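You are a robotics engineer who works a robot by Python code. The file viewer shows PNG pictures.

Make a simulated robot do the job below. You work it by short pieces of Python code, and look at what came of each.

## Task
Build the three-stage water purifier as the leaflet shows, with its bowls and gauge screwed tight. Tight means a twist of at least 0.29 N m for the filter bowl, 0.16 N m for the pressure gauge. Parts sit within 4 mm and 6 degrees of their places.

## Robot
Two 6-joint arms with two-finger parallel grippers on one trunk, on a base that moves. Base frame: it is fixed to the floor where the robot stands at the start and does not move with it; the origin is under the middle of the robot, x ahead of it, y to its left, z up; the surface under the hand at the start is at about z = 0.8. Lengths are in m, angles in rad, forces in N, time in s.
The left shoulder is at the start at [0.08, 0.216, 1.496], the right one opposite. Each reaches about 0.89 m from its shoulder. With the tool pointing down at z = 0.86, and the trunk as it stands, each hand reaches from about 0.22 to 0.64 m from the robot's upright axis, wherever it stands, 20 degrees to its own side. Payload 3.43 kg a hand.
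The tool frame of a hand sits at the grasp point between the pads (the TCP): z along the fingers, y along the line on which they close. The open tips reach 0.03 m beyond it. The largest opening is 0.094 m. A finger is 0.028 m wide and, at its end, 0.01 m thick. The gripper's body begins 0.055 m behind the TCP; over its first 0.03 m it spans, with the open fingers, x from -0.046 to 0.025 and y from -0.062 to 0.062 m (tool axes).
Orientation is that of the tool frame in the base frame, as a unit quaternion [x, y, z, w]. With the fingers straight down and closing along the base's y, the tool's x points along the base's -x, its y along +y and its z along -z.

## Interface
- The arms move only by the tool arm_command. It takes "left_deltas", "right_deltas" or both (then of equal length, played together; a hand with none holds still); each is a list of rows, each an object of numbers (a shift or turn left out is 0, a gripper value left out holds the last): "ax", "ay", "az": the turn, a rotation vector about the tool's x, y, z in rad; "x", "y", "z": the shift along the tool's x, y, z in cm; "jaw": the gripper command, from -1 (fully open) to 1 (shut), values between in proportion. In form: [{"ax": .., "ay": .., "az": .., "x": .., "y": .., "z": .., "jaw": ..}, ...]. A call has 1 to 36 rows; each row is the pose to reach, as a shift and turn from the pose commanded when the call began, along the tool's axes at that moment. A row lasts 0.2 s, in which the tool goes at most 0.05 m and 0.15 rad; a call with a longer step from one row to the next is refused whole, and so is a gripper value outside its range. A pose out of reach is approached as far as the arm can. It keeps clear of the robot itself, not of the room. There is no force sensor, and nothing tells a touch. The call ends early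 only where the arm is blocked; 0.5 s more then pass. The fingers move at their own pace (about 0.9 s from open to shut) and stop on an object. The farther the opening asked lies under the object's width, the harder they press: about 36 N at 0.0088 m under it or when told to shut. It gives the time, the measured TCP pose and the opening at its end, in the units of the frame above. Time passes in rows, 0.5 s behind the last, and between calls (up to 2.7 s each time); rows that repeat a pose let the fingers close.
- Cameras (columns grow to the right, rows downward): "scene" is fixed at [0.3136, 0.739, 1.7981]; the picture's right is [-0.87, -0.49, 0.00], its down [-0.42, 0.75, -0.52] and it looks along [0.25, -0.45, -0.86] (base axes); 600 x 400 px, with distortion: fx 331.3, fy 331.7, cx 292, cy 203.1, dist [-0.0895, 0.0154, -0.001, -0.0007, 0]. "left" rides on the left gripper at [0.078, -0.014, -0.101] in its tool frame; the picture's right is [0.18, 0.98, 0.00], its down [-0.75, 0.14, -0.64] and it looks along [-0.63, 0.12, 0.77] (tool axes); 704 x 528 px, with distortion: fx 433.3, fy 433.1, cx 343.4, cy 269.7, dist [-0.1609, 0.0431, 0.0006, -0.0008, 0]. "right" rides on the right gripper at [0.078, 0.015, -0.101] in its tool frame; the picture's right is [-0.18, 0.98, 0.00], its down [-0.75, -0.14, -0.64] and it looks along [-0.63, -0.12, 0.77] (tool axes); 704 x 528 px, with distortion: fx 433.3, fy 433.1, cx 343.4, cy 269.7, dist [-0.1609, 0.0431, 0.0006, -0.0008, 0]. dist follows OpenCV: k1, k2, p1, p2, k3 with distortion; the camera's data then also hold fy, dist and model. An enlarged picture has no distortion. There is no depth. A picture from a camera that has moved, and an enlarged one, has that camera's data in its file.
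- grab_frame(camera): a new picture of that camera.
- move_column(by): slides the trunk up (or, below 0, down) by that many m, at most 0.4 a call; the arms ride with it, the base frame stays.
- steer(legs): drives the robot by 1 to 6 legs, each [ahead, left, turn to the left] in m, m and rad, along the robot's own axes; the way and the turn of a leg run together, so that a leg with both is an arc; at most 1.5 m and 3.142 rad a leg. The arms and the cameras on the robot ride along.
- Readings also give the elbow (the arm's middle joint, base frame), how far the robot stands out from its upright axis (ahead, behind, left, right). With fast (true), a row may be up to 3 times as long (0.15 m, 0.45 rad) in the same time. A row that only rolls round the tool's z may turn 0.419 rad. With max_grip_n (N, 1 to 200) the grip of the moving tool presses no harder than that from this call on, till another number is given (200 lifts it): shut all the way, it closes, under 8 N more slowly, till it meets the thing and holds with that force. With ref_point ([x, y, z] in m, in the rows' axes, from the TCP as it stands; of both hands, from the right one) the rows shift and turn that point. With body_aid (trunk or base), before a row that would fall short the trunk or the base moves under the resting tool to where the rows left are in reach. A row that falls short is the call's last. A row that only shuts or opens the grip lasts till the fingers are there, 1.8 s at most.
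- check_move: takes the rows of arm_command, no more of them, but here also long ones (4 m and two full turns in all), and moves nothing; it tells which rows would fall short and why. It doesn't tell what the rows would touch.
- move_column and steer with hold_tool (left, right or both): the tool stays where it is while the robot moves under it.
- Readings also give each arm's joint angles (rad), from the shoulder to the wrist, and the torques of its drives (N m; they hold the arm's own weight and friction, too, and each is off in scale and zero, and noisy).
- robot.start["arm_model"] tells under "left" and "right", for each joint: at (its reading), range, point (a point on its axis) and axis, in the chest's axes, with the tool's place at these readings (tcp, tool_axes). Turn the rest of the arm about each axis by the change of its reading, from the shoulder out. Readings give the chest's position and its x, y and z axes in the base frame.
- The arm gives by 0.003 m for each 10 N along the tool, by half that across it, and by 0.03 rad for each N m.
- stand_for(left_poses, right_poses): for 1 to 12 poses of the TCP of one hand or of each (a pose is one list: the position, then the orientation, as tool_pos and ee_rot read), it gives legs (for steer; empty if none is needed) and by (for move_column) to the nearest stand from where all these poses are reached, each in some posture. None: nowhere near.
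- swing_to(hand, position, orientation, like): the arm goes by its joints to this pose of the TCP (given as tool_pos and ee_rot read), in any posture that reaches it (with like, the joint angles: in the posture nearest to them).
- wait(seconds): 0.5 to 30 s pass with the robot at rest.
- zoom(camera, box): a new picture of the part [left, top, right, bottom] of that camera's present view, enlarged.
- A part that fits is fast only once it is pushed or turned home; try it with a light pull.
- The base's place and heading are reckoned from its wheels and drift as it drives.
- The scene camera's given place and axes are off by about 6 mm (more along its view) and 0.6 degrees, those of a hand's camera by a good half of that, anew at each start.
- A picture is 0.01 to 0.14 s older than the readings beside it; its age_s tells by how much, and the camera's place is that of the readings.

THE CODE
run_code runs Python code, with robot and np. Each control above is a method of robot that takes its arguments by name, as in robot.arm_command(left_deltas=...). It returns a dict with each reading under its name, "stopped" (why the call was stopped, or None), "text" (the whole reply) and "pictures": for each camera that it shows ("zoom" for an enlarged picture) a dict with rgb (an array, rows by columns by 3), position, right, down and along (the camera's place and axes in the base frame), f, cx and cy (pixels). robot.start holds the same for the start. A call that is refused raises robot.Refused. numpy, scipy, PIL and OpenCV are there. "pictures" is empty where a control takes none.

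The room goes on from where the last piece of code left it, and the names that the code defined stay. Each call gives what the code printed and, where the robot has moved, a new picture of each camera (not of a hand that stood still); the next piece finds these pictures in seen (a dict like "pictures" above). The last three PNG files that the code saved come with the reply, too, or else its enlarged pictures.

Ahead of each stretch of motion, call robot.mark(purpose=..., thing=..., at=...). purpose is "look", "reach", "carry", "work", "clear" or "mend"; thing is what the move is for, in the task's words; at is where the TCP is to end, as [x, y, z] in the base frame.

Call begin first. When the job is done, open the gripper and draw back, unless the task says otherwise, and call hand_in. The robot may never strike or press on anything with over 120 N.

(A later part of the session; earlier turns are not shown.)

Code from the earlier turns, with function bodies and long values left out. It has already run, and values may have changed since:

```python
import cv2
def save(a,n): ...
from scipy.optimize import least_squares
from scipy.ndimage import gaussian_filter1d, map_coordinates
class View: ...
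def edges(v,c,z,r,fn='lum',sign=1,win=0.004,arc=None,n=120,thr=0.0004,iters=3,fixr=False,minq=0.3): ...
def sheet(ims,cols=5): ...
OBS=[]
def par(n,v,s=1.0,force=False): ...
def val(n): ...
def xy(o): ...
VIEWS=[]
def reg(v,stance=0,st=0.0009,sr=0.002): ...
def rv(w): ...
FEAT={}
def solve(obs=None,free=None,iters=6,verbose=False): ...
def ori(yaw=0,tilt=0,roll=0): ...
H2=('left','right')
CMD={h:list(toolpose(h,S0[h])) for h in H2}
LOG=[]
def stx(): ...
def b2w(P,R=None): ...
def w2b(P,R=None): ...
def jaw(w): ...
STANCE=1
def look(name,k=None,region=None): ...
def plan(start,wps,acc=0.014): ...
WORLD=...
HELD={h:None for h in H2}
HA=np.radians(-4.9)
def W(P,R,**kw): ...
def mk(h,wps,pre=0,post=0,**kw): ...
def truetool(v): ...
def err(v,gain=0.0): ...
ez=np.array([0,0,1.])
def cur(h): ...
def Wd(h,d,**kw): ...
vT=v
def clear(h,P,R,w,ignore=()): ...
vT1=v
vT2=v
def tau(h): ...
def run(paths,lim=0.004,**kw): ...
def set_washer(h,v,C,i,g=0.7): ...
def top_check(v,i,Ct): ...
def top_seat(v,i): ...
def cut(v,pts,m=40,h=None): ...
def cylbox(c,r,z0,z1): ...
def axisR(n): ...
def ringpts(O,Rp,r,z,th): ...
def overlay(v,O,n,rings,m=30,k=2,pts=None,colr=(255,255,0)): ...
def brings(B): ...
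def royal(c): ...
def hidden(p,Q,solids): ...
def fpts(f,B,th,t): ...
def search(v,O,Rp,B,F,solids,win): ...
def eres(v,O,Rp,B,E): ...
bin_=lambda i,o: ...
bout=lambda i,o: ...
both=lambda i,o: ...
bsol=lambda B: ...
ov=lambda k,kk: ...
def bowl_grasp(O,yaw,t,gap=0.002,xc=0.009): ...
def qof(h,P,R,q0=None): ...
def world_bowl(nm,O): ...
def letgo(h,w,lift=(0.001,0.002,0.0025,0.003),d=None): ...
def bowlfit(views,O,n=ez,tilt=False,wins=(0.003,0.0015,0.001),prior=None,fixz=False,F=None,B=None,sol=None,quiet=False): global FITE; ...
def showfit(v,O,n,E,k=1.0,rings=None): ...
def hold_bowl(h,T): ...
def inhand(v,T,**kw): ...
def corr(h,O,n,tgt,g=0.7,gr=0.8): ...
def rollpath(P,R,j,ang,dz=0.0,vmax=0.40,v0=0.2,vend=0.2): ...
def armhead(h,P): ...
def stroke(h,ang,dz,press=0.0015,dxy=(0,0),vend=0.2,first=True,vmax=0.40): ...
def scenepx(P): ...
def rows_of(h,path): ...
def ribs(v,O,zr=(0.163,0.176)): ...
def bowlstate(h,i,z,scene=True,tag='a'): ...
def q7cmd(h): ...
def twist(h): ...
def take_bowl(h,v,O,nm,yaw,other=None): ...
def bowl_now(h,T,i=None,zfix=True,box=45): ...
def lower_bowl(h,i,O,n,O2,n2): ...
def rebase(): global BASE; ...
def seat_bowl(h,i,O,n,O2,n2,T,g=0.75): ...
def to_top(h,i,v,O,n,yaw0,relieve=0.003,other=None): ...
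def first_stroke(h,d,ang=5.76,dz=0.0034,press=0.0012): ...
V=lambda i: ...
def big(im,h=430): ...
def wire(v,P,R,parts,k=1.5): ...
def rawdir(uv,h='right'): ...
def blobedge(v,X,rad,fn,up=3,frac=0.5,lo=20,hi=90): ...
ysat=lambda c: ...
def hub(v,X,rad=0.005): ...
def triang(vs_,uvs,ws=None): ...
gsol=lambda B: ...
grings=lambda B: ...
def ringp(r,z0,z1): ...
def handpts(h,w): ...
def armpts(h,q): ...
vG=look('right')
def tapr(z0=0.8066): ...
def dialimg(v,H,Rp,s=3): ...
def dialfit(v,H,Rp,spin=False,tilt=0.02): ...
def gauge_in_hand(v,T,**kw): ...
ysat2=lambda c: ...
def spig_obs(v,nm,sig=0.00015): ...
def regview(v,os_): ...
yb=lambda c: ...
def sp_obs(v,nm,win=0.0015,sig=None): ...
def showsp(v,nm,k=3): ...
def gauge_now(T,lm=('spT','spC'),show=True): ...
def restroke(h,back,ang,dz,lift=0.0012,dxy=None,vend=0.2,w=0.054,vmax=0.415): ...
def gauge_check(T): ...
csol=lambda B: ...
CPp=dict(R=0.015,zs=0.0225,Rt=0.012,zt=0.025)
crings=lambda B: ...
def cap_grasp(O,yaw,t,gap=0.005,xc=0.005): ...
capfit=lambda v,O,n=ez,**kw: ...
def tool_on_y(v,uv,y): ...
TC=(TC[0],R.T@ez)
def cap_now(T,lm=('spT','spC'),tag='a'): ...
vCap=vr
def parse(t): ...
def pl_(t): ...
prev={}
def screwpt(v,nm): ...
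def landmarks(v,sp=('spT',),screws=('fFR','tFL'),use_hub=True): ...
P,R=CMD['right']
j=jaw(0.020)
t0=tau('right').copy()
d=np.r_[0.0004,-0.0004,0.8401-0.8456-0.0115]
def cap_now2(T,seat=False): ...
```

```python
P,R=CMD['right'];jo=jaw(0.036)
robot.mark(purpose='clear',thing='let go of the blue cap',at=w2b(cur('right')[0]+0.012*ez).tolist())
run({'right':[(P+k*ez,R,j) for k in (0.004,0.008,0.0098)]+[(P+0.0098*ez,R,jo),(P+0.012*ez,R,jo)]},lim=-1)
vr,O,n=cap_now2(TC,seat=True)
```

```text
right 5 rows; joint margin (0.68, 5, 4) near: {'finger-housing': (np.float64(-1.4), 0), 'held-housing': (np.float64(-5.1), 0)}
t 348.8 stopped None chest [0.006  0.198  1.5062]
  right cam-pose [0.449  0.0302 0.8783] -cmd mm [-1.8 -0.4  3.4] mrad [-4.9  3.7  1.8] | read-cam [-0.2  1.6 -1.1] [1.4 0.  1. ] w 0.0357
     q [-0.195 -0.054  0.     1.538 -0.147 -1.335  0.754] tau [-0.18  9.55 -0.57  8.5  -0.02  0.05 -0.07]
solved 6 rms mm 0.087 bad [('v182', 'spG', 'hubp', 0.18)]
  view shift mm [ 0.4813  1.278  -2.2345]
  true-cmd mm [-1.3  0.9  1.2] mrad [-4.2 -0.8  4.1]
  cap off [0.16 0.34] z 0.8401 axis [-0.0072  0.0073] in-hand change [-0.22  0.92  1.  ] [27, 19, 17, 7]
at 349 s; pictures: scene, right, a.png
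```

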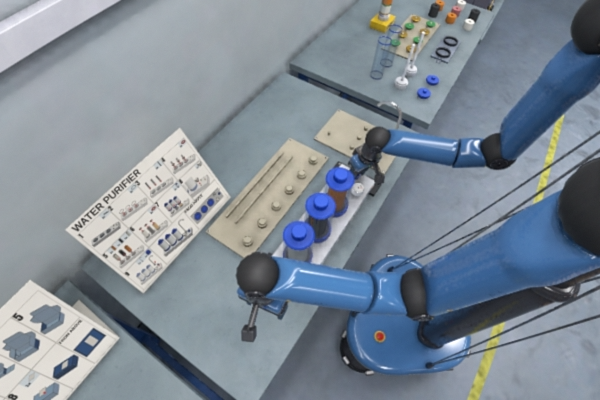

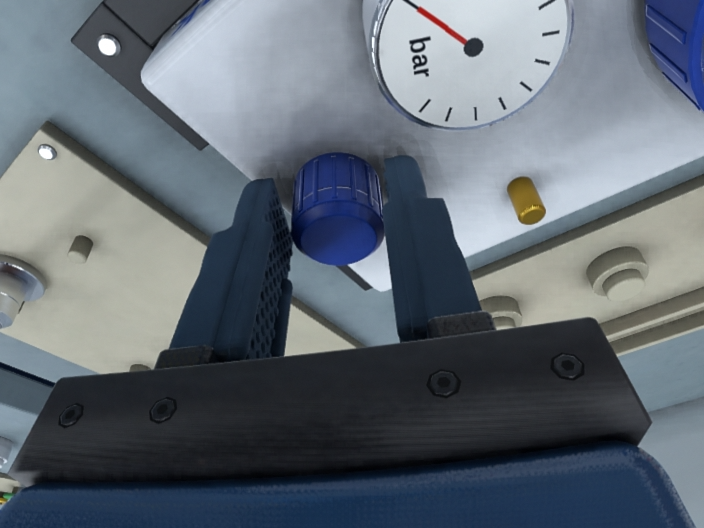

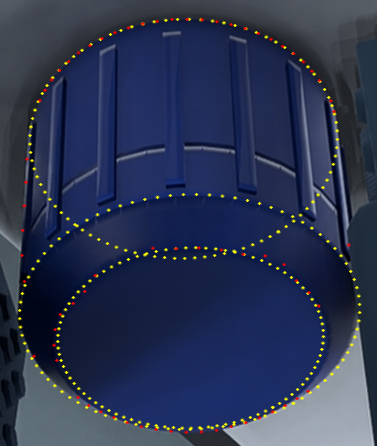

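```python
P,R=CMD['right'];P1=P+0.0008*R[:,1]
robot.mark(purpose='work',thing='try the blue cap with a light pull',at=w2b(cur('right')[0]+0.005*ez).tolist())
run({'right':[(P1,R,jo),(P1,R,1.0),(P1,R,1.0)]+[(P1+k*ez,R,1.0) for k in (0.001,0.003,0.005)]},max_grip_n=1.5,lim=-1)
vr=look('right',3,(0,0,704,330));regview(vr,landmarks(vr,screws=()));P,R=truetool(vr)
for O0 in (np.r_[xy('spC'),0.8401],np.r_[xy('spC'),0.8451]):
    O,n=capfit(vr,O0,tilt=0.005,wins=(0.002,0.001));print('  in-hand change',np.round((R.T@(O-P)-TC[0])*1e3,2))
save(cv2.resize(vr.im,None,fx=0.6,fy=0.6,interpolation=cv2.INTER_AREA),'a.png')
```

```text
right 6 rows; joint margin (0.664, 5, 5) near: {'finger-housing': (np.float64(6.6), 0), 'held-housing': (np.float64(2.9), 0)}
t 351.3 stopped None chest [0.0064 0.1979 1.5063]
  right cam-pose [0.4486 0.0308 0.8805] -cmd mm [-2.5 -0.4  0.6] mrad [-0.6  5.  -5.4] | read-cam [ 1.4 -0.  -0.7] [0.9 1.8 0.6] w 0.0295
     q [-0.195 -0.052  0.     1.546 -0.143 -1.351  0.759] tau [-0.06 11.76 -0.49 10.3  -0.45  0.23 -0.06]
solved 6 rms mm 0.064 bad []
  view shift mm [ 1.475   1.1829 -1.1105]
 fit O [0.4539 0.0251 0.8399] axis [-0.0123 -0.      0.9999] sd [0.13 0.11 0.19 3.69 5.46] rms 0.81 [{'bot': 26, 'far': 17, 'flat': 17, 'side': 5}]
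  in-hand change [0.55 0.07 4.35]
 fit O [0.4538 0.0248 0.8407] axis [-0.0014 -0.0024  1.    ] sd [0.31 0.28 0.65 5.44 4.63] rms 1.68 [{'bot': 11, 'flat': 5, 'side': 6}]
  in-hand change [ 0.29 -0.21  3.6 ]
at 351 s; pictures: scene, right, a.png
```

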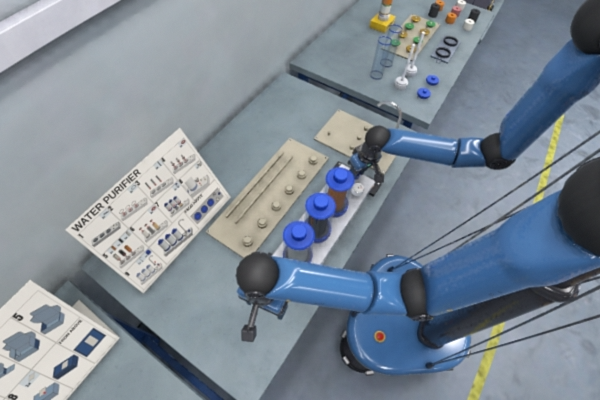

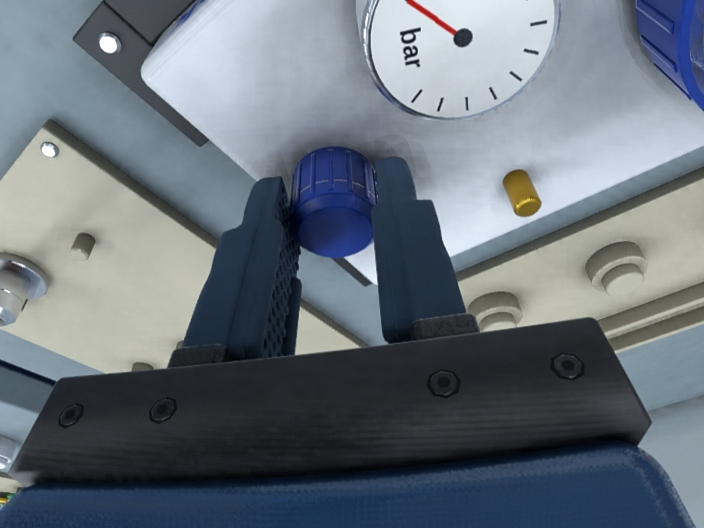

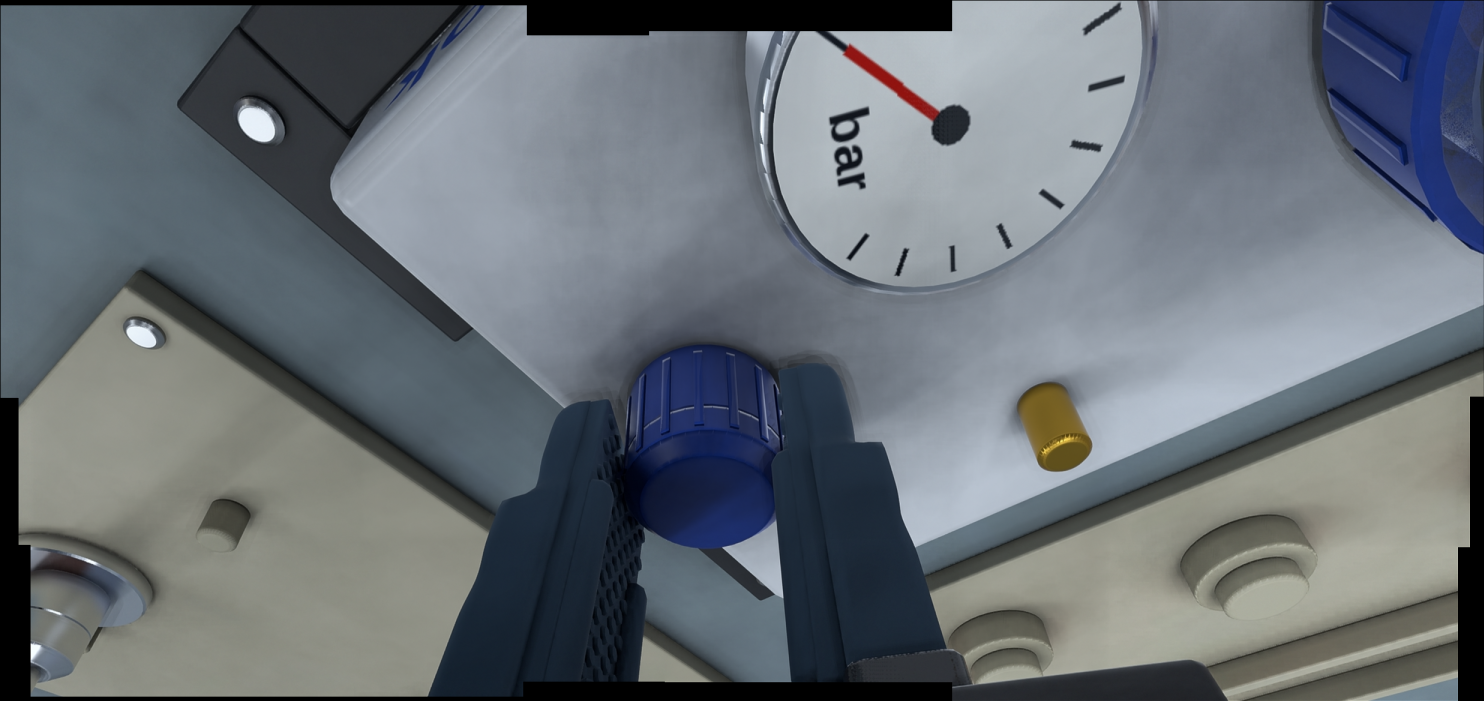

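```python
WORLD['cap']=(*xy('spC'),0.0153,0.8,0.8662)
def tap_line(B,s):
    """centre line and tangent; s<0: metres down the stem from the arch's start, s>0: angle along the arch"""
    s=np.asarray(s,float);a=np.maximum(s,0)
    return np.c_[B['Ra']*(1-np.cos(a)),0*s,B['zc']+B['Ra']*np.sin(a)+np.minimum(s,0)],np.c_[np.sin(a),0*s,np.cos(a)]
def tube_pts(v,O,Rp,B,s,sg):
    C,T=tap_line(B,s);C=O+C@Rp.T;T=T@Rp.T;d=C-v.p;nn=np.cross(d,T);nn/=np.linalg.norm(nn,axis=1)[:,None];return C+sg[:,None]*B['r']*nn,nn*sg[:,None],abs((d*T).sum(1))/np.linalg.norm(d,axis=1)
def tube_search(v,O,Rp,B,win,ss=None,mask=None,gmin=0.7):
    s=np.r_[np.linspace(-B['zc']+0.045,-0.002,45),np.linspace(0.05,2.7,40)] if ss is None else ss;sg=np.r_[np.ones(len(s)),-np.ones(len(s))];s=np.r_[s,s]
    X,nn,al=tube_pts(v,O,Rp,B,s,sg);uv=v.proj(X);nr=v.proj(X+1e-4*nn)-uv;nr/=np.linalg.norm(nr,axis=1)[:,None];dist=np.linalg.norm(X-v.p,axis=1);px=dist/v.f
    ok=((X-v.p)@v.R[:,2]>0.02)&(al<0.985);out=np.zeros_like(uv)
    for k in np.where(ok)[0]:
        w=max(win/px[k],2);ds=np.arange(-w-6,w+6,0.5);tg=np.array([-nr[k,1],nr[k,0]]);col=v.samp(uv[k]+nr[k]*ds[:,None,None]+tg*np.arange(-3,4)[None,:,None])
        if not (col.sum(-1)>0).all(): ok[k]=False;continue
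        col=col.mean(1);g=np.linalg.norm(gaussian_filter1d(col,2.2,axis=0,order=1),axis=1)*2;g[abs(ds)>w]=0;i=g.argmax()
        ok[k]=g[i]>gmin and abs(ds[i])<w-0.6 and (mask is None or mask(col[max(i-8,0)],col[min(i+8,len(ds)-1)]));out[k]=uv[k]+nr[k]*ds[i]
    return dict(s=s[ok],sg=sg[ok],uv=out[ok],nr=nr[ok],px=px[ok])
def tube_res(v,O,Rp,B,E): return ((v.proj(tube_pts(v,O,Rp,B,E['s'],E['sg'])[0])-E['uv'])*E['nr']).sum(1)*E['px']/(0.00015+0.4*E['px']) if len(E['s']) else np.zeros(0)
notblue=lambda i,o:(i[2]<1.45*i[0]+12) and (o[2]<1.6*o[0]+15)
TB_=dict(Ra=0.046,zc=0.174,r=0.005);OT=np.r_[0.392,-0.179,0.8072];psi=HA if abs(HA)<1 else np.radians(HA)
u=scenepx(np.r_[0.42,-0.18,0.93]);vs=View('scene',6,(int(u[0]-35),int(u[1]-40),int(u[0]+35),int(u[1]+45)));reg(vs,STANCE)
solve(iters=3)
tv=[V(0),V(3),vG,vCap,vT,vT1,vT2,V(104),V(140)];offs=np.zeros((len(tv),3));keys=['Ra','zc','r']
def tapdraw(v,O,Rp,B,E=None,k=1.0,extra=()):
    s=np.r_[np.linspace(-B['zc']+0.04,0,40),np.linspace(0.05,2.85,40)];X=np.vstack([tube_pts(v,O,Rp,B,s,g*np.ones(len(s)))[0] for g in (1,-1)]+[ringpts(O,Rp,r,z,np.linspace(0,6.28,50)) for r,z in extra]);X=X[(X-v.p)@v.R[:,2]>0.02];U=v.proj(X);H_,W_=v.im.shape[:2];U=U[(U>0).all(1)&(U<[W_,H_]).all(1)]
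    if len(U)==0: return np.zeros((50,50,3),np.uint8)
    a=np.maximum(U.min(0)-25,0).astype(int);b=(U.max(0)+25).astype(int);im=np.ascontiguousarray(v.im[a[1]:b[1],a[0]:b[0]]).astype(np.uint8);k=k*520/max(im.shape[:2]);im=cv2.resize(im,None,fx=k,fy=k,interpolation=cv2.INTER_CUBIC)
    for P_,c in ((U,(255,255,0)),(E['uv'] if E is not None else [],(255,0,0))):
        for p in P_: cv2.circle(im,tuple(np.round(((p-a+0.5)*k-0.5)*16).astype(int)),18,c,-1,cv2.LINE_AA,4)
    return im
for win in (0.003,0.002,0.001,0.0007):
    Es=[tube_search(v,OT+offs[k],rv([0,0,psi]),TB_,win,mask=notblue) for k,v in enumerate(tv)]
    def f(x):
        B=dict(zip(keys,x));of=x[6:].reshape(-1,3);return np.concatenate([tube_res(v,np.r_[x[3:5],OT[2]]+of[k],rv([0,0,x[5]]),B,Es[k]) for k,v in enumerate(tv)]+[of.ravel()/0.0002])
    s=least_squares(f,np.r_[[TB_[k] for k in keys],OT[:2],psi,offs.ravel()],loss='soft_l1',x_scale=0.001,max_nfev=30);TB_=dict(zip(keys,s.x));OT[:2]=s.x[3:5];psi=s.x[5];offs=s.x[6:].reshape(-1,3)
print(TB_,OT,np.degrees(psi),np.round(offs*1e3,1),[len(E['s']) for E in Es])
save(sheet([tapdraw(v,OT+offs[k],rv([0,0,psi]),TB_,Es[k]) for k,v in enumerate(tv)][:8]+[tapdraw(vs,OT,rv([0,0,psi]),TB_)],3),'a.png')
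```

```text
solved 739 rms mm 0.128 bad [('v2', 'sFL', 'tool', 0.51), ('v24', 'w4', 'wout', 0.4), ('v36', 't2', 'tflat', 0.35), ('v78', 'fBL', 'fix', 0.85), ('v35', 'spG', 'gbot', 0.4), ('v158', 'spG', 'gtop', 0.55), ('v174', 'tFL', 'scr', 1.04)]
{'Ra': np.float64(0.046353892046168334), 'zc': np.float64(0.1731220557174921), 'r': np.float64(0.004877943176882062)} [ 0.3926 -0.1815  0.8072] -1.740647454981667 [[ 0.   0.  -0. ]
 [ 0.  -0.   0.1]
 [ 0.1  1.5 -0.3]
 [ 0.2  0.  -0. ]
 [-0.1  0.  -0.1]
 [ 1.  -0.8  0.4]
 [-0.  -0.  -0. ]
 [-2.6  0.1 -0.1]
 [-0.3 -0.1  0.1]] [110, 98, 52, 4, 3, 18, 17, 4, 18]
at 351 s; pictures: a.png
```

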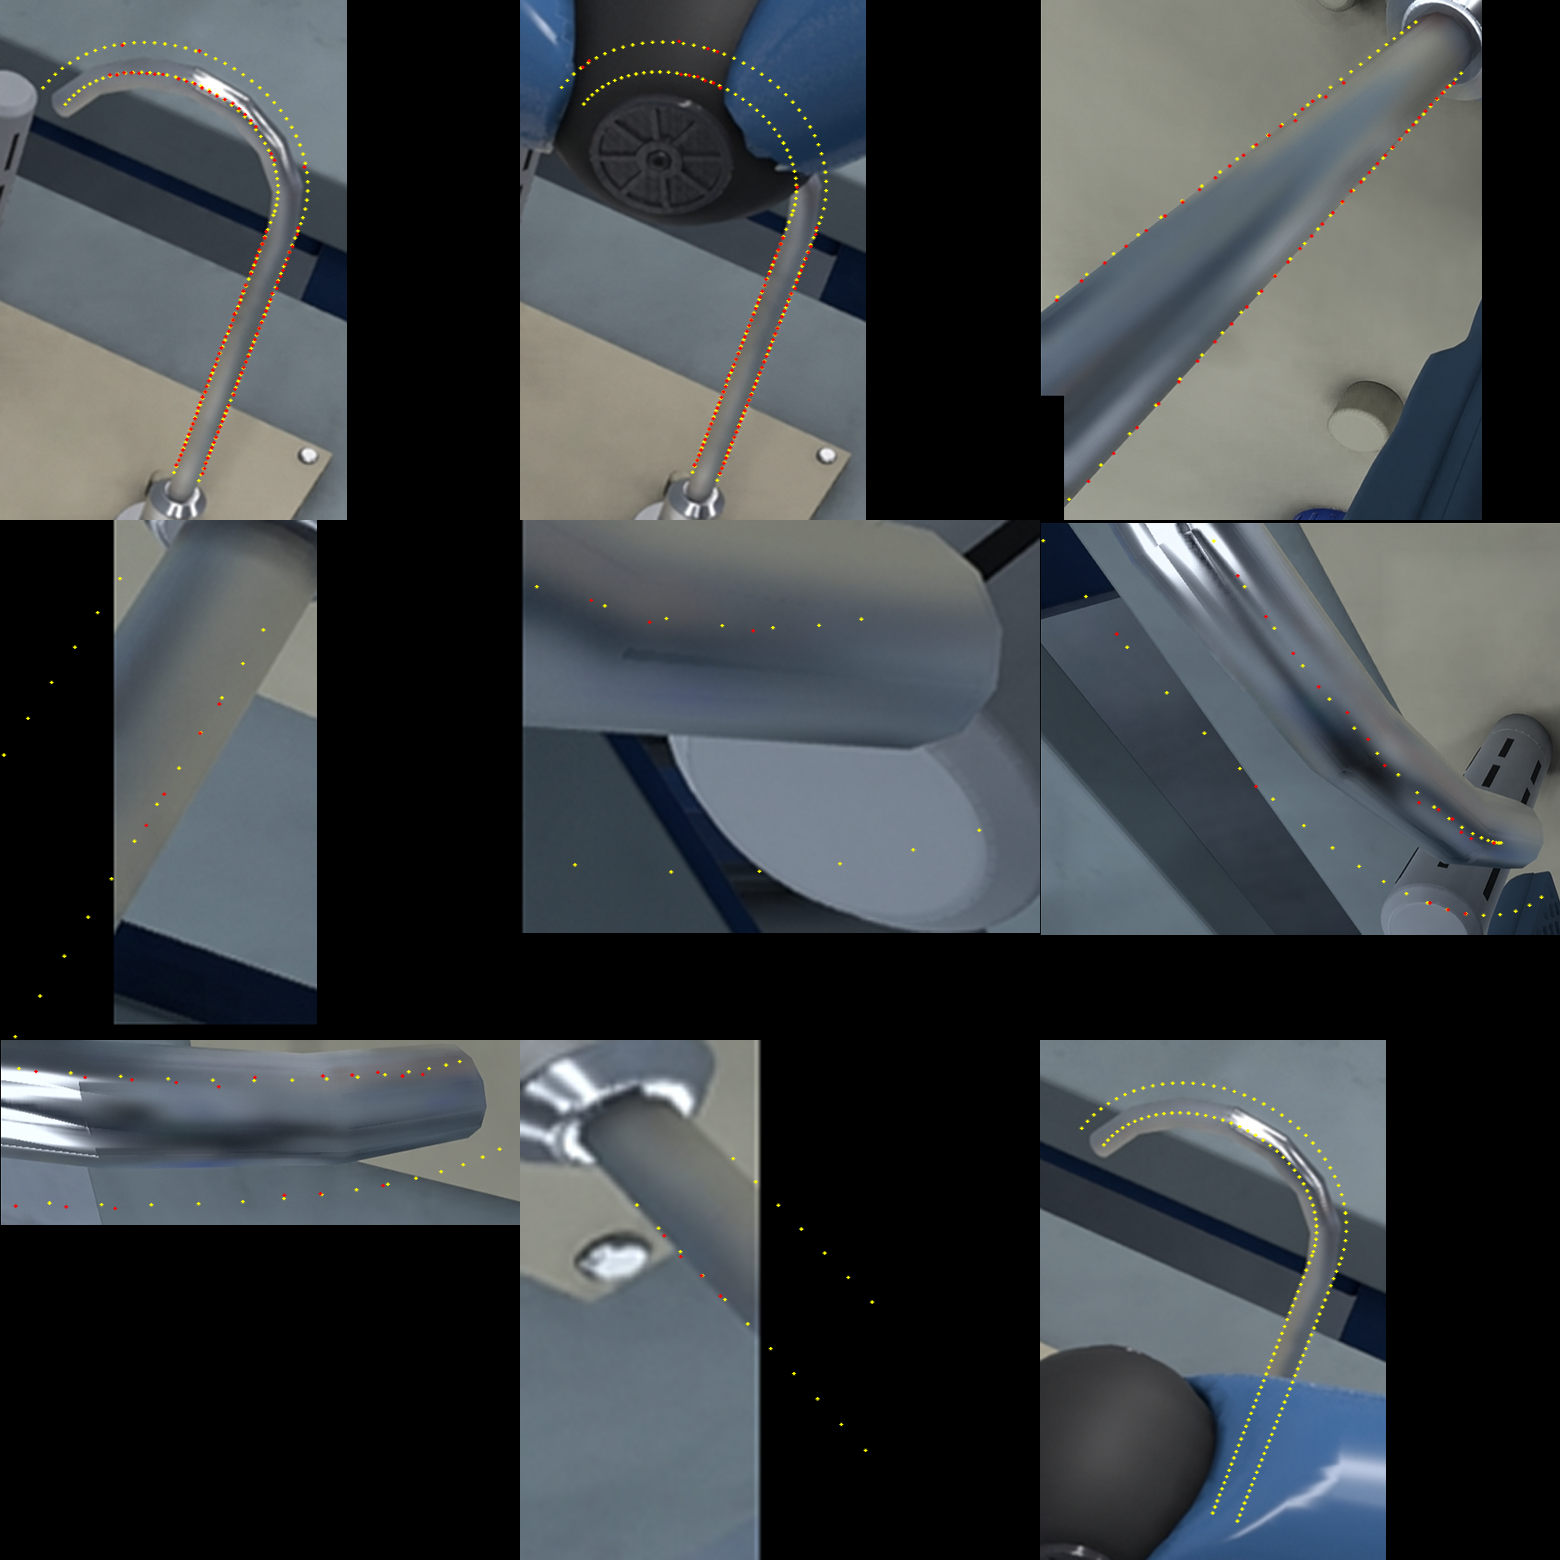

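```python
FP=dict(R=0.0197,z1=0.0045,Rb=0.0105,zb=0.0265,zf=0.0055)
gray=lambda c:c.mean(-1)
FF=[dict(n_='far',k='ring',g=lambda B:(B['R'],B['z1']),arc=(180,88),fn='bg',s=0,n=40,min=0.25),
    dict(n_='near',k='ring',g=lambda B:(B['R'],0.0003),arc=(0,80),fn='lum',s=1,n=40,min=0.4),
    dict(n_='body',k='side',g=lambda B:(B['Rb'],0.007,B['zb']),fn='lum',s=0,n=8,min=0.5)]
fsol=lambda B:[(0,B['Rb'],0,B['zb']+0.003),(0,0.005,0,0.17)]
FF[0]['fn']=lambda c:c[...,2]-0.5*(c[...,0]+c[...,1])+0.25*c.mean(-1);FF[0]['s']=1
vG2=[v for v in VIEWS if v.name=='right' and v.stance==STANCE and np.linalg.norm(truetool(v)[0]-[0.412,-0.116,0.85])<0.01]
fv=[vG,vCap,V(0),V(135)];offs=np.zeros((len(fv),3));keys=['R','z1','Rb'];OT=np.r_[0.392,-0.1785,0.8072]
for win in (0.002,0.0012,0.0007):
    Es=[search(v,OT+offs[k],np.eye(3),FP,FF,fsol,win) for k,v in enumerate(fv)]
    def f(x):
        B=dict(FP);B.update(zip(keys,x));of=x[5:].reshape(-1,3);return np.concatenate([eres(v,np.r_[x[3:5],OT[2]]+of[k],np.eye(3),B,Es[k]) for k,v in enumerate(fv)]+[of.ravel()/0.0002])
    s=least_squares(f,np.r_[[FP[k] for k in keys],OT[:2],offs.ravel()],loss='cauchy',x_scale=0.001,max_nfev=30);FP.update(zip(keys,s.x));OT[:2]=s.x[3:5];offs=s.x[5:].reshape(-1,3)
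print(FP,OT,np.round(offs*1e3,1))
frings=lambda B:[(B['R'],0),(B['R'],B['z1']),(B['Rb'],B['zf']),(B['Rb'],B['zb']),(0.005,0.033),(0.005,0.06)]
save(np.hstack([big(overlay(v,OT+offs[k],ez,frings(FP),k=3,m=20,pts=np.vstack([e['uv'] for e in Es[k]])),480) for k,v in enumerate(fv)]),'a.png')
TB_=dict(Ra=0.045,zc=0.167,r=0.005);psi=0.0
tv=[V(0),vs,vT,vT1,vT2]
save(sheet([tapdraw(v,OT,rv([0,0,psi]),TB_) for k,v in enumerate(tv)],3),'b.png')
```

```text
{'R': np.float64(0.019436854227657084), 'z1': np.float64(0.005838911742212715), 'Rb': np.float64(0.010953168654479758), 'zb': 0.0265, 'zf': 0.0055} [ 0.3925 -0.1794  0.8072] [[ 1.2 -1.2  0. ]
 [ 1.8  0.   0.7]
 [-0.1  0.1 -0.1]
 [-0.  -0.   0. ]]
at 351 s; pictures: a.png, b.png
```

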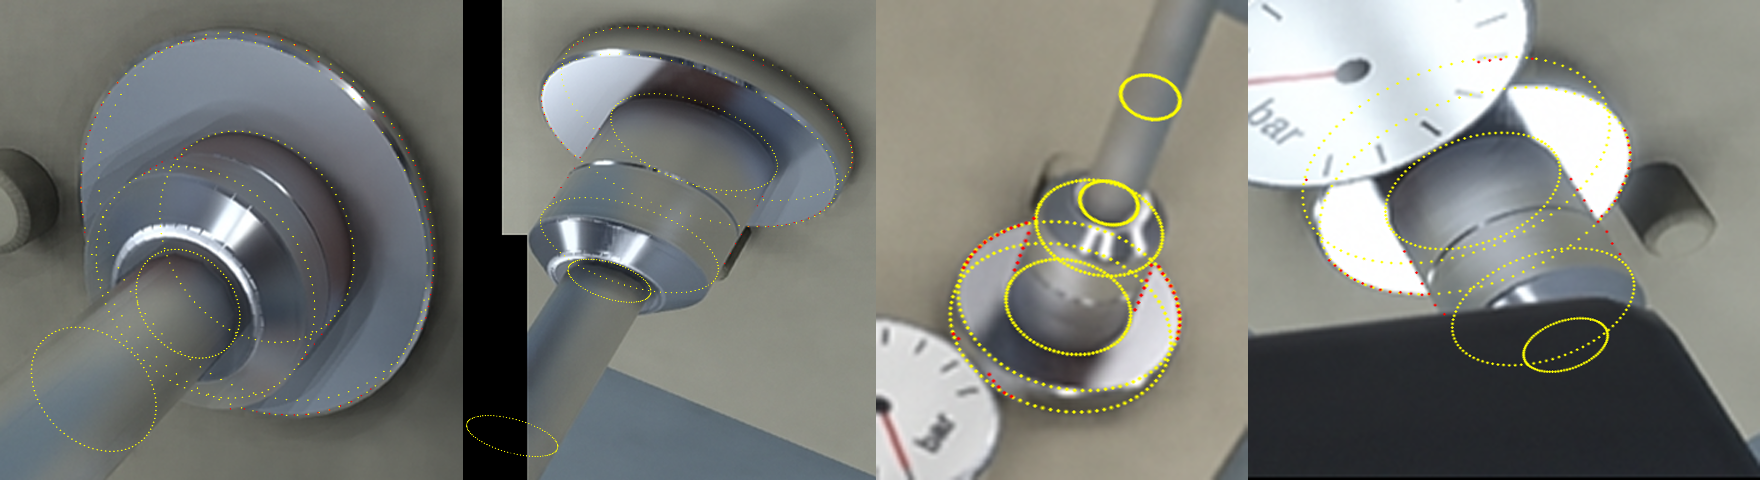

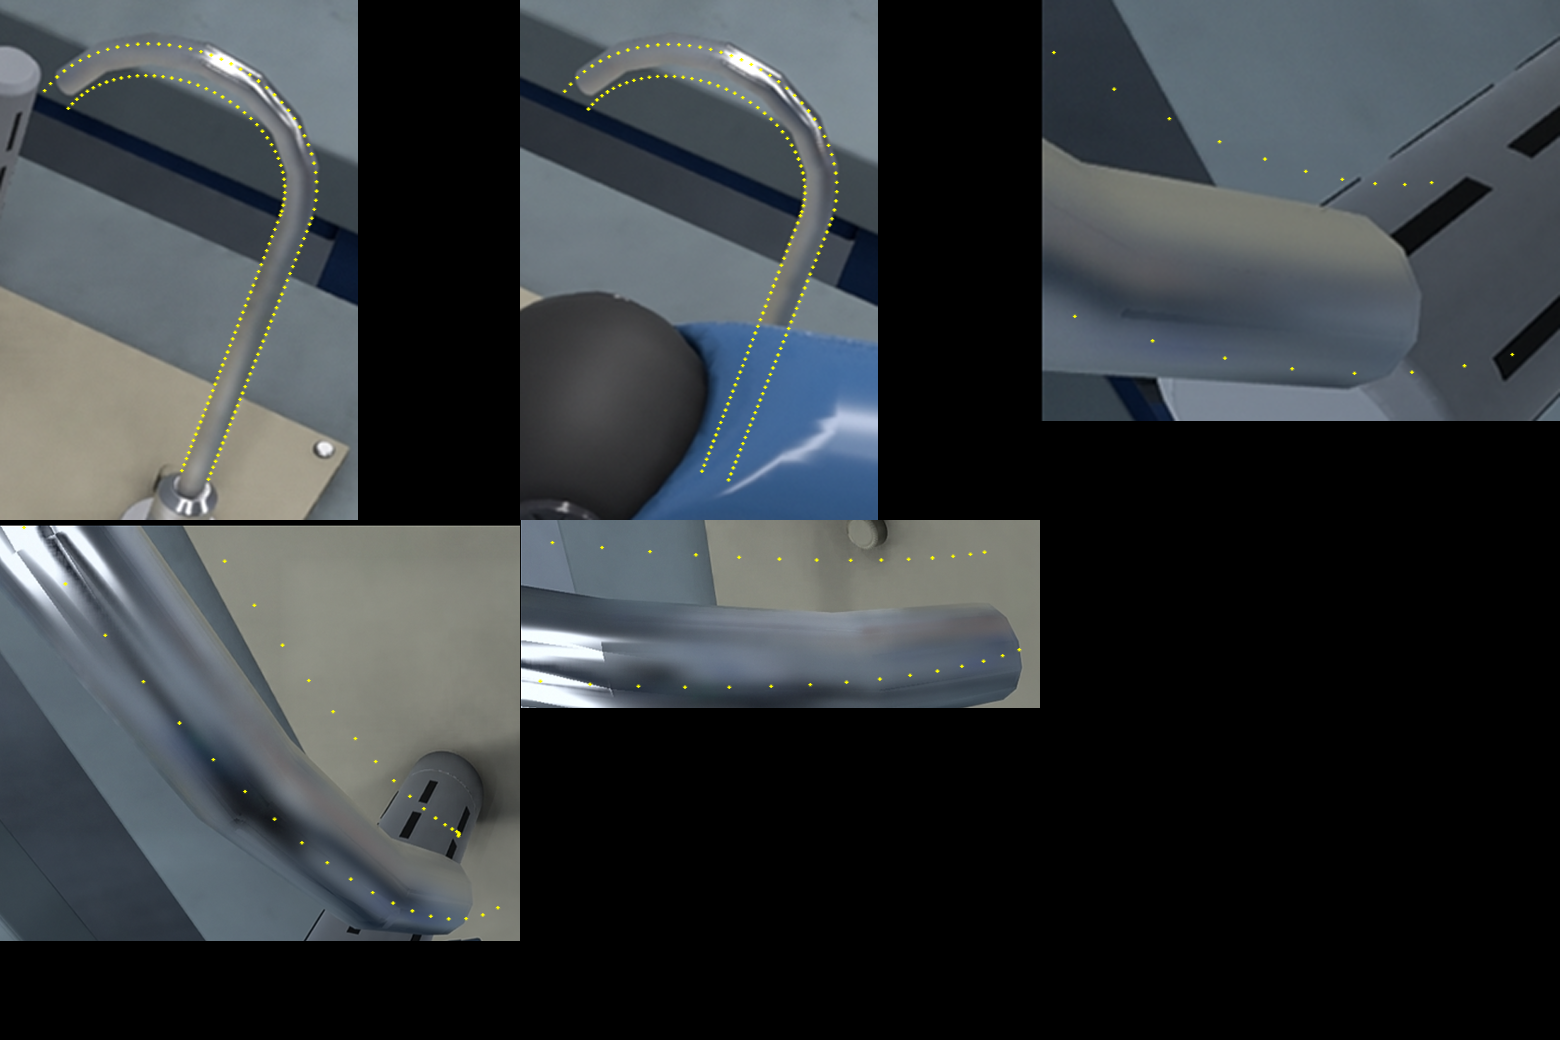

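```python
TB_=dict(Ra=0.0445,zc=0.1695,r=0.005);OT=np.r_[0.3933,-0.1800,0.8072];psi=np.radians(0.3)
tv=[V(0),vs,vG,vCap,vT,vT1,vT2];offs=np.zeros((len(tv),3));keys=['Ra','zc','r']
for win in (0.0018,0.0012,0.0008):
    Es=[tube_search(v,OT+offs[k],rv([0,0,psi]),TB_,win,mask=notblue,gmin=1.0) for k,v in enumerate(tv)]
    def f(x):
        B=dict(zip(keys,x));of=x[6:].reshape(-1,3);return np.concatenate([tube_res(v,np.r_[x[3:5],OT[2]]+of[k],rv([0,0,x[5]]),B,Es[k]) for k,v in enumerate(tv)]+[of.ravel()/0.00015,[(x[2]-0.005)/0.00005]])
    s=least_squares(f,np.r_[[TB_[k] for k in keys],OT[:2],psi,offs.ravel()],loss='soft_l1',x_scale=0.001,max_nfev=30);TB_=dict(zip(keys,s.x));OT[:2]=s.x[3:5];psi=s.x[5];offs=s.x[6:].reshape(-1,3)
print(TB_,OT,np.degrees(psi),np.round(offs*1e3,1),[len(E['s']) for E in Es])
save(sheet([tapdraw(v,OT+offs[k],rv([0,0,psi]),TB_,Es[k],k=0.8) for k,v in enumerate(tv)],4),'a.png')
def world_tap(O,psi):
    for k in list(WORLD):
        if k.startswith(('tap','arch')): del WORLD[k]
    WORLD['tap']=(O[0],O[1],0.005,O[2],O[2]+TB_['zc']);WORLD['tapfoot']=(O[0],O[1],0.02,O[2],O[2]+0.006);WORLD['tapbody']=(O[0],O[1],0.011,O[2],O[2]+0.033)
    for k,c in enumerate(O+tap_line(TB_,np.linspace(0.1,2.75,18))[0]@rv([0,0,psi]).T): WORLD['arch%d'%k]=(c[0],c[1],0.005,c[2]-0.005,c[2]+0.005)
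world_tap(OT,psi)
SG=0.017;HG=0.185
def tap_grasp(O,psi): return O+rv([0,0,psi])@[SG,0,HG],ori(np.degrees(psi))
psiT=np.radians(-94.9)
for z in (0,0.02,0.03,0.04,0.05): P,R=tap_grasp(OT+z*ez,psi);print('pick',z,np.round(P,3),round(float(qof('right',P,R)[1]),3))
for z in (0.8393,0.858,0.865): P,R=tap_grasp(np.r_[xy('spT'),z],psiT);print('place',z,np.round(P,3),round(float(qof('right',P,R)[1]),3),clear('right',P,R,0.04))
```

```text
{'Ra': np.float64(0.045160026354473595), 'zc': np.float64(0.16892915941612752), 'r': np.float64(0.004842668749934964)} [ 0.3924 -0.1791  0.8072] -1.522357721970268 [[ 0.1 -0.1  0.1]
 [ 0.2  0.  -0. ]
 [-0.  -0.8 -0.1]
 [-0.3 -0.   0. ]
 [-0.2 -0.1  0. ]
 [ 0.8  0.3 -0. ]
 [-0.   1.7  0. ]] [140, 80, 60, 2, 10, 22, 13]
pick 0 [ 0.409 -0.18   0.992] 0.152
pick 0.02 [ 0.409 -0.18   1.012] 0.09
pick 0.03 [ 0.409 -0.18   1.022] 0.058
pick 0.04 [ 0.409 -0.18   1.032] 0.027
pick 0.05 [ 0.409 -0.18   1.042] -0.004
place 0.8393 [0.497 0.059 1.024] -1.43 [(54.3, 'bowl2'), (86.8, 'knob2'), (90.2, 'knob2')]
place 0.858 [0.497 0.059 1.043] -1.43 [(56.8, 'bowl2'), (99.6, 'knob2'), (108.5, 'knob2')]
place 0.865 [0.497 0.059 1.05 ] -1.43 [(58.4, 'bowl2'), (104.9, 'knob2'), (115.3, 'knob2')]
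at 351 s; pictures: a.png
```

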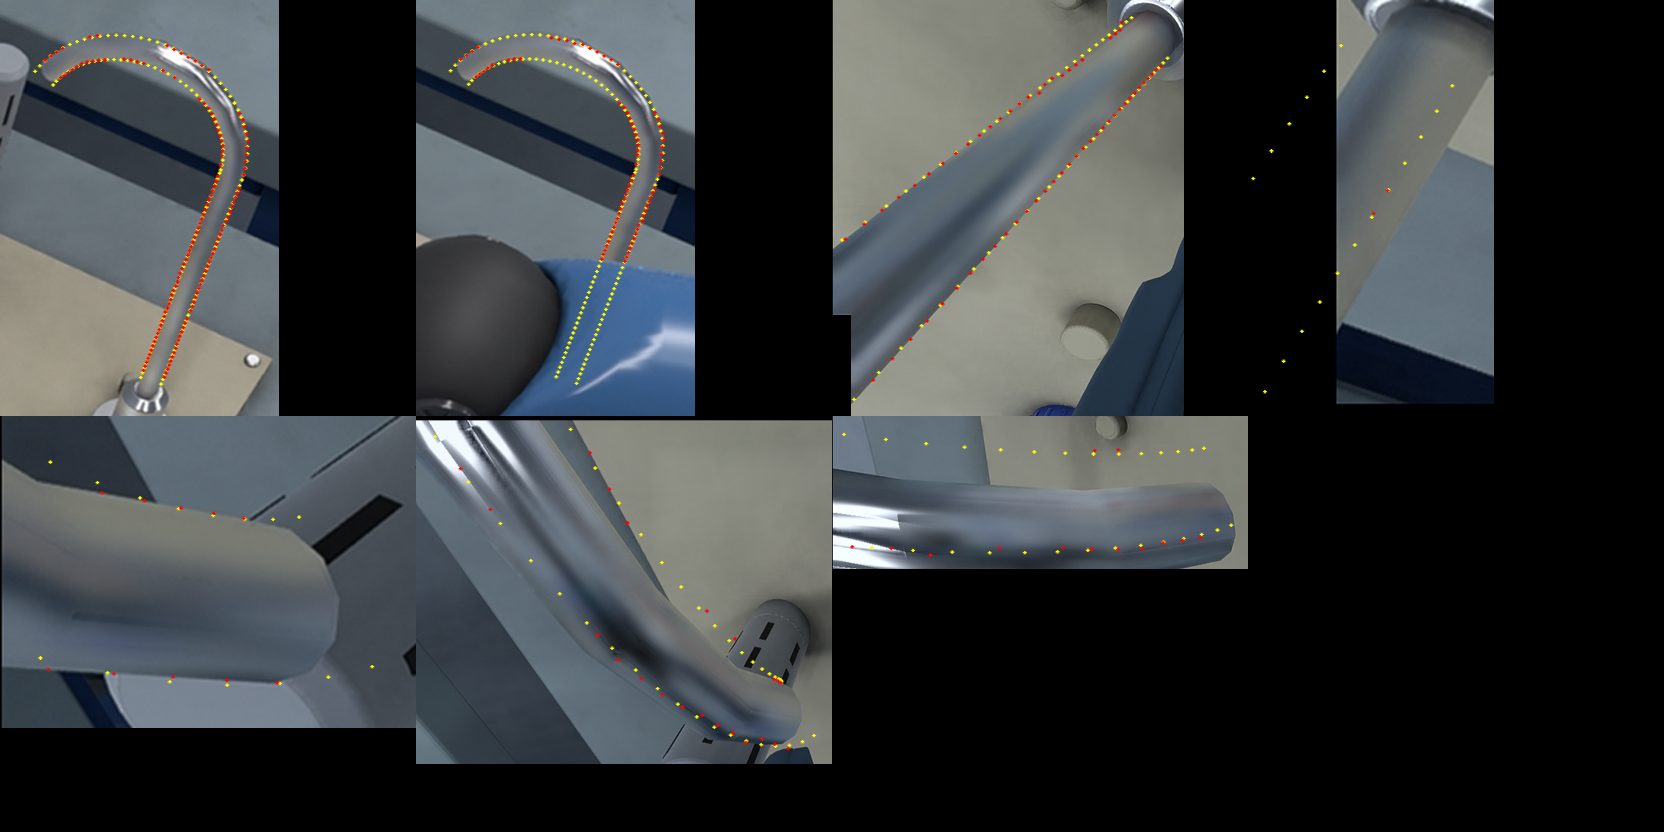

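```python
psi=np.radians(-2.5);world_tap(OT,psi);SG=0.0155;HG=0.180
P,R=CMD['right'];j=jaw(0.042);HELD['right']=None;Pw,Rw=b2w(P,R)
Pg,Rt=tap_grasp(OT,psi);eT=np.array([-0.0015,-0.0003,0.001]);Ph=Pg+0.008*ez-eT;pd=np.degrees(psi)
pr=[(P,R,j)]
pr+=plan(pr[-1],[W(Pw+0.035*ez-0.005*Rw[:,2],Rw,v=0.02,blend=0.012),W([0.43,-0.06,1.07],ori(-14,14),blend=0.05),W(np.r_[Ph[:2]+[-0.006,0.0],1.074],ori(pd,13),blend=0.022),W(np.r_[Ph[:2],1.025],ori(pd,2),v=0.025,blend=0.01),W(Ph,Rt,v=0.012)])
run({'right':pr},dry=True)
for z in (0.8393,0.858,0.865): P_,R_=tap_grasp(np.r_[xy('spT'),z],psiT);print('place',z,np.round(P_,3),qof('right',P_,R_,q0=np.array([-0.2,0.2,0,1.7,0,-1.9,1.8])))
```

```text
right 17 rows; joint margin (0.082, 5, 12) near: {'finger-cap': (np.float64(4.6), 0), 'finger-housing': (np.float64(11.6), 0)}
check_move: every row is in reach
place 0.8393 [0.497 0.061 1.019] (array([-0.1835,  0.1831,  0.    ,  1.7189, -0.    , -1.9022,  1.8551]), np.float64(0.10489857398065028), 5)
place 0.858 [0.497 0.061 1.038] (array([-0.1835,  0.1955,  0.    ,  1.7626, -0.    , -1.9583,  1.8551]), np.float64(0.048786530079778956), 5)
place 0.865 [0.497 0.061 1.045] (array([-0.1835,  0.2008,  0.    ,  1.7782, -0.    , -1.9793,  1.8551]), np.float64(0.02785896726233572), 5)
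at 351 s; pictures: scene
```

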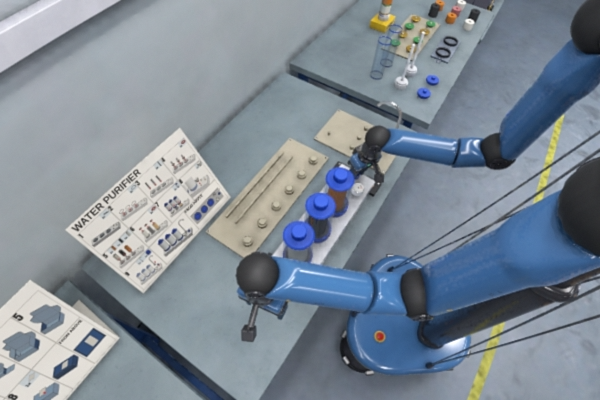

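```python
robot.mark(purpose='reach',thing='tap (after letting go of the cap)',at=w2b(Pg).tolist())
run({'right':pr},max_grip_n=200)
vr=look('right',3,(150,0,560,400));err(vr)
u=scenepx(np.r_[0.42,-0.18,0.93]);vs=View('scene',6,(int(u[0]-45),int(u[1]-40),int(u[0]+35),int(u[1]+70)));reg(vs,STANCE)
save(tapdraw(vr,OT,rv([0,0,psi]),TB_,k=2.2,extra=frings(FP)[:4]),'a.png');save(cv2.resize(vs.im,None,fx=1.5,fy=1.5,interpolation=cv2.INTER_CUBIC),'b.png')
```

```text
right 17 rows; joint margin (0.082, 5, 12) near: {'finger-cap': (np.float64(4.6), 0), 'finger-housing': (np.float64(11.6), 0)}
t 355.6 stopped None chest [0.0062 0.198  1.5063]
  right cam-pose [ 0.4062 -0.1738  0.9936] -cmd mm [-2.3  1.5 -0.6] mrad [-2.7  2.3  1.1] | read-cam [ 1.2  0.5 -1. ] [-1.3 -2.2  1.1] w 0.0416
     q [ 0.475  0.005  0.     1.854 -0.003 -1.859 -0.419] tau [-0.14  9.93 -0.53  8.71  0.13  0.08 -0.11]
  true-cmd mm [-2.3  1.5 -0.6] mrad [-2.7  2.3  1.1]
at 356 s; pictures: scene, right, a.png, b.png
```

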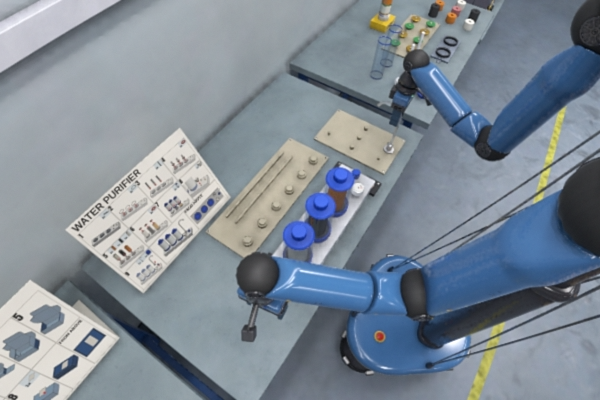

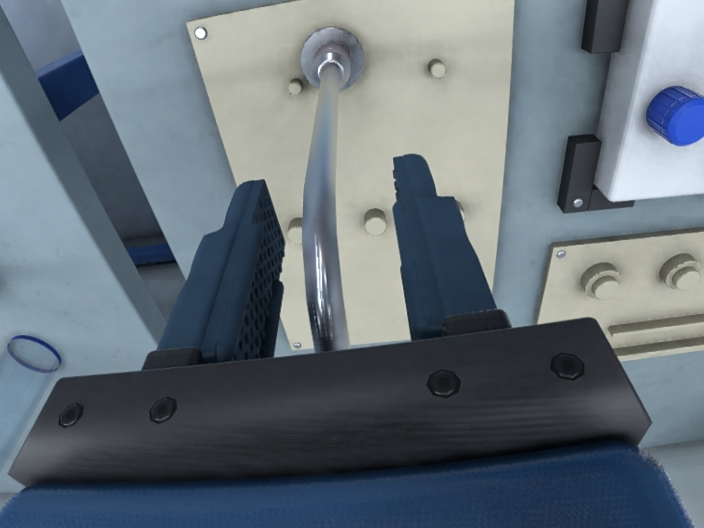

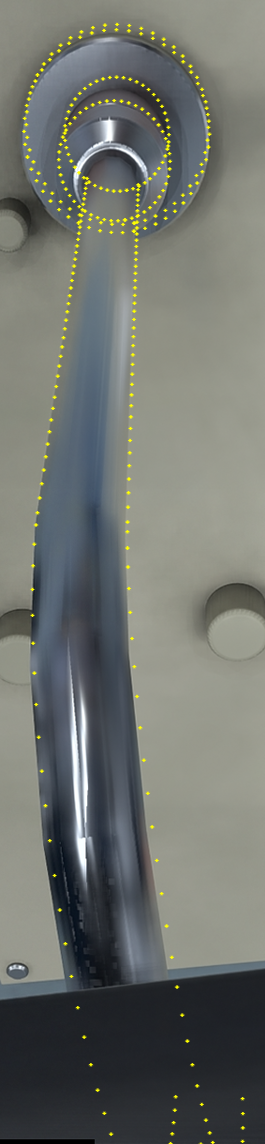

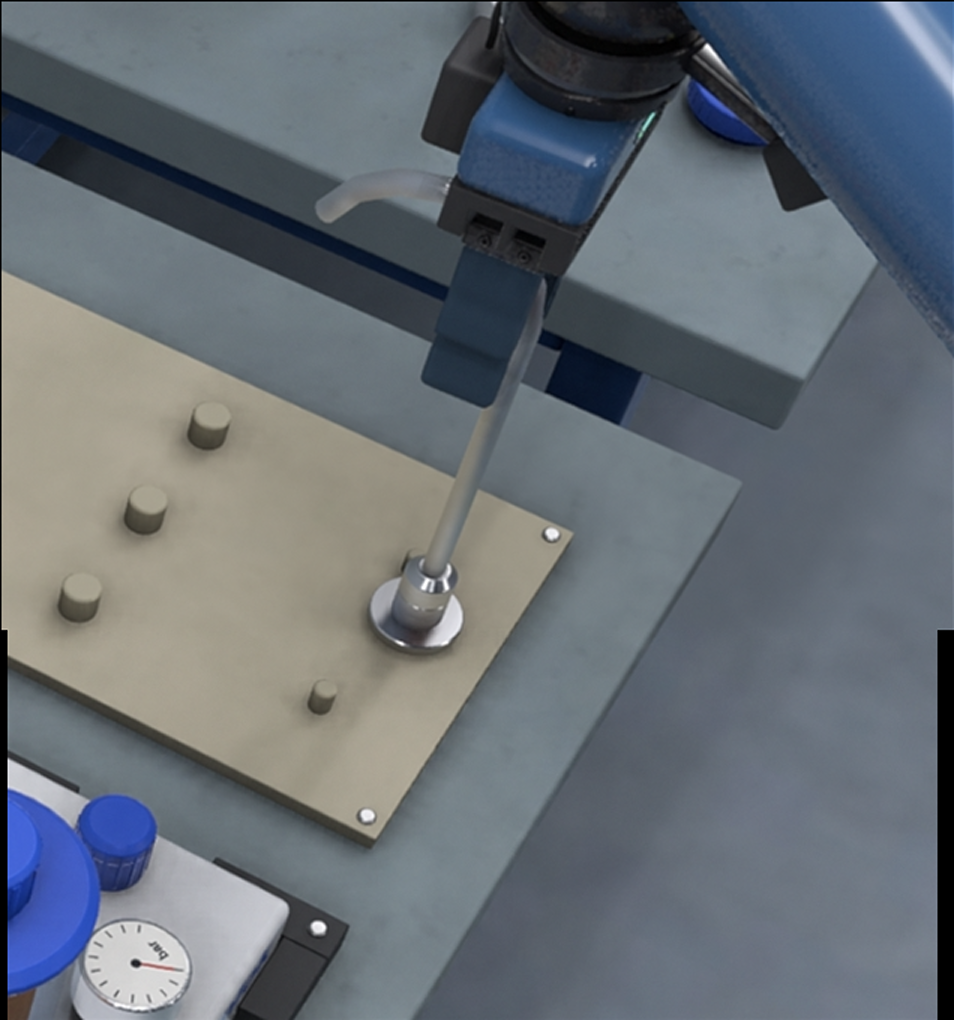

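```python
vTh=vr
rgbmag=None
def foot_ring(v,O,win=0.003,z=0.005,r=0.0197):
    e=edges(v,O[:2],O[2]+z,r,fn='rgb',win=win,n=160,thr=0.0002);return e
e=foot_ring(vr,OT);print('flange',e['c'],e['r'],e['n'],e['rms'])
e2=edges(vr,e['c'],OT[2]+0.033,0.007,fn='lum',sign=1,win=0.002,n=80,arc=(180,100),thr=0.0002);print('cone top',e2['c'],e2['r'],e2['n'])
O=np.r_[e['c'],OT[2]];ps=psi
for win in (0.0015,0.001,0.0006):
    E=tube_search(vr,O,rv([0,0,ps]),TB_,win,ss=np.r_[np.linspace(-0.12,-0.002,40),np.linspace(0.03,1.25,30)],gmin=0.8)
    s=least_squares(lambda x:np.r_[tube_res(vr,np.r_[x[:2],O[2]],rv([0,0,x[2]]),TB_,E),(x[:2]-e['c'])/0.0001],np.r_[O[:2],ps],loss='soft_l1',x_scale=[1e-3,1e-3,0.02]);O[:2]=s.x[:2];ps=s.x[2]
print(O,np.degrees(ps),len(E['s']));P,R=truetool(vr);print('foot in tool',R.T@(O-P),'tool heading',np.degrees(np.arctan2(-R[1,0],-R[0,0])))
a=tapdraw(vr,O,rv([0,0,ps]),TB_,E,k=1.8,extra=frings(FP)[:4]);b=overlay(vr,O,ez,[(e['r'],0.005),(e2['r'],0.033)],k=4,m=20,pts=np.vstack([e['uv'],e2['uv']]))
save(np.hstack([big(a,930),big(b,930)]),'a.png')
```

```text
flange [ 0.3946 -0.1799] 0.019702575996516206 81 8.894918483373837e-05
cone top [ 0.3943 -0.1801] 0.007272164344918743 67
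[ 0.3942 -0.1798  0.8072] -2.5966528867034095 127
foot in tool [ 0.0125 -0.002   0.1864] tool heading -2.43879278023231
at 356 s; pictures: a.png
```

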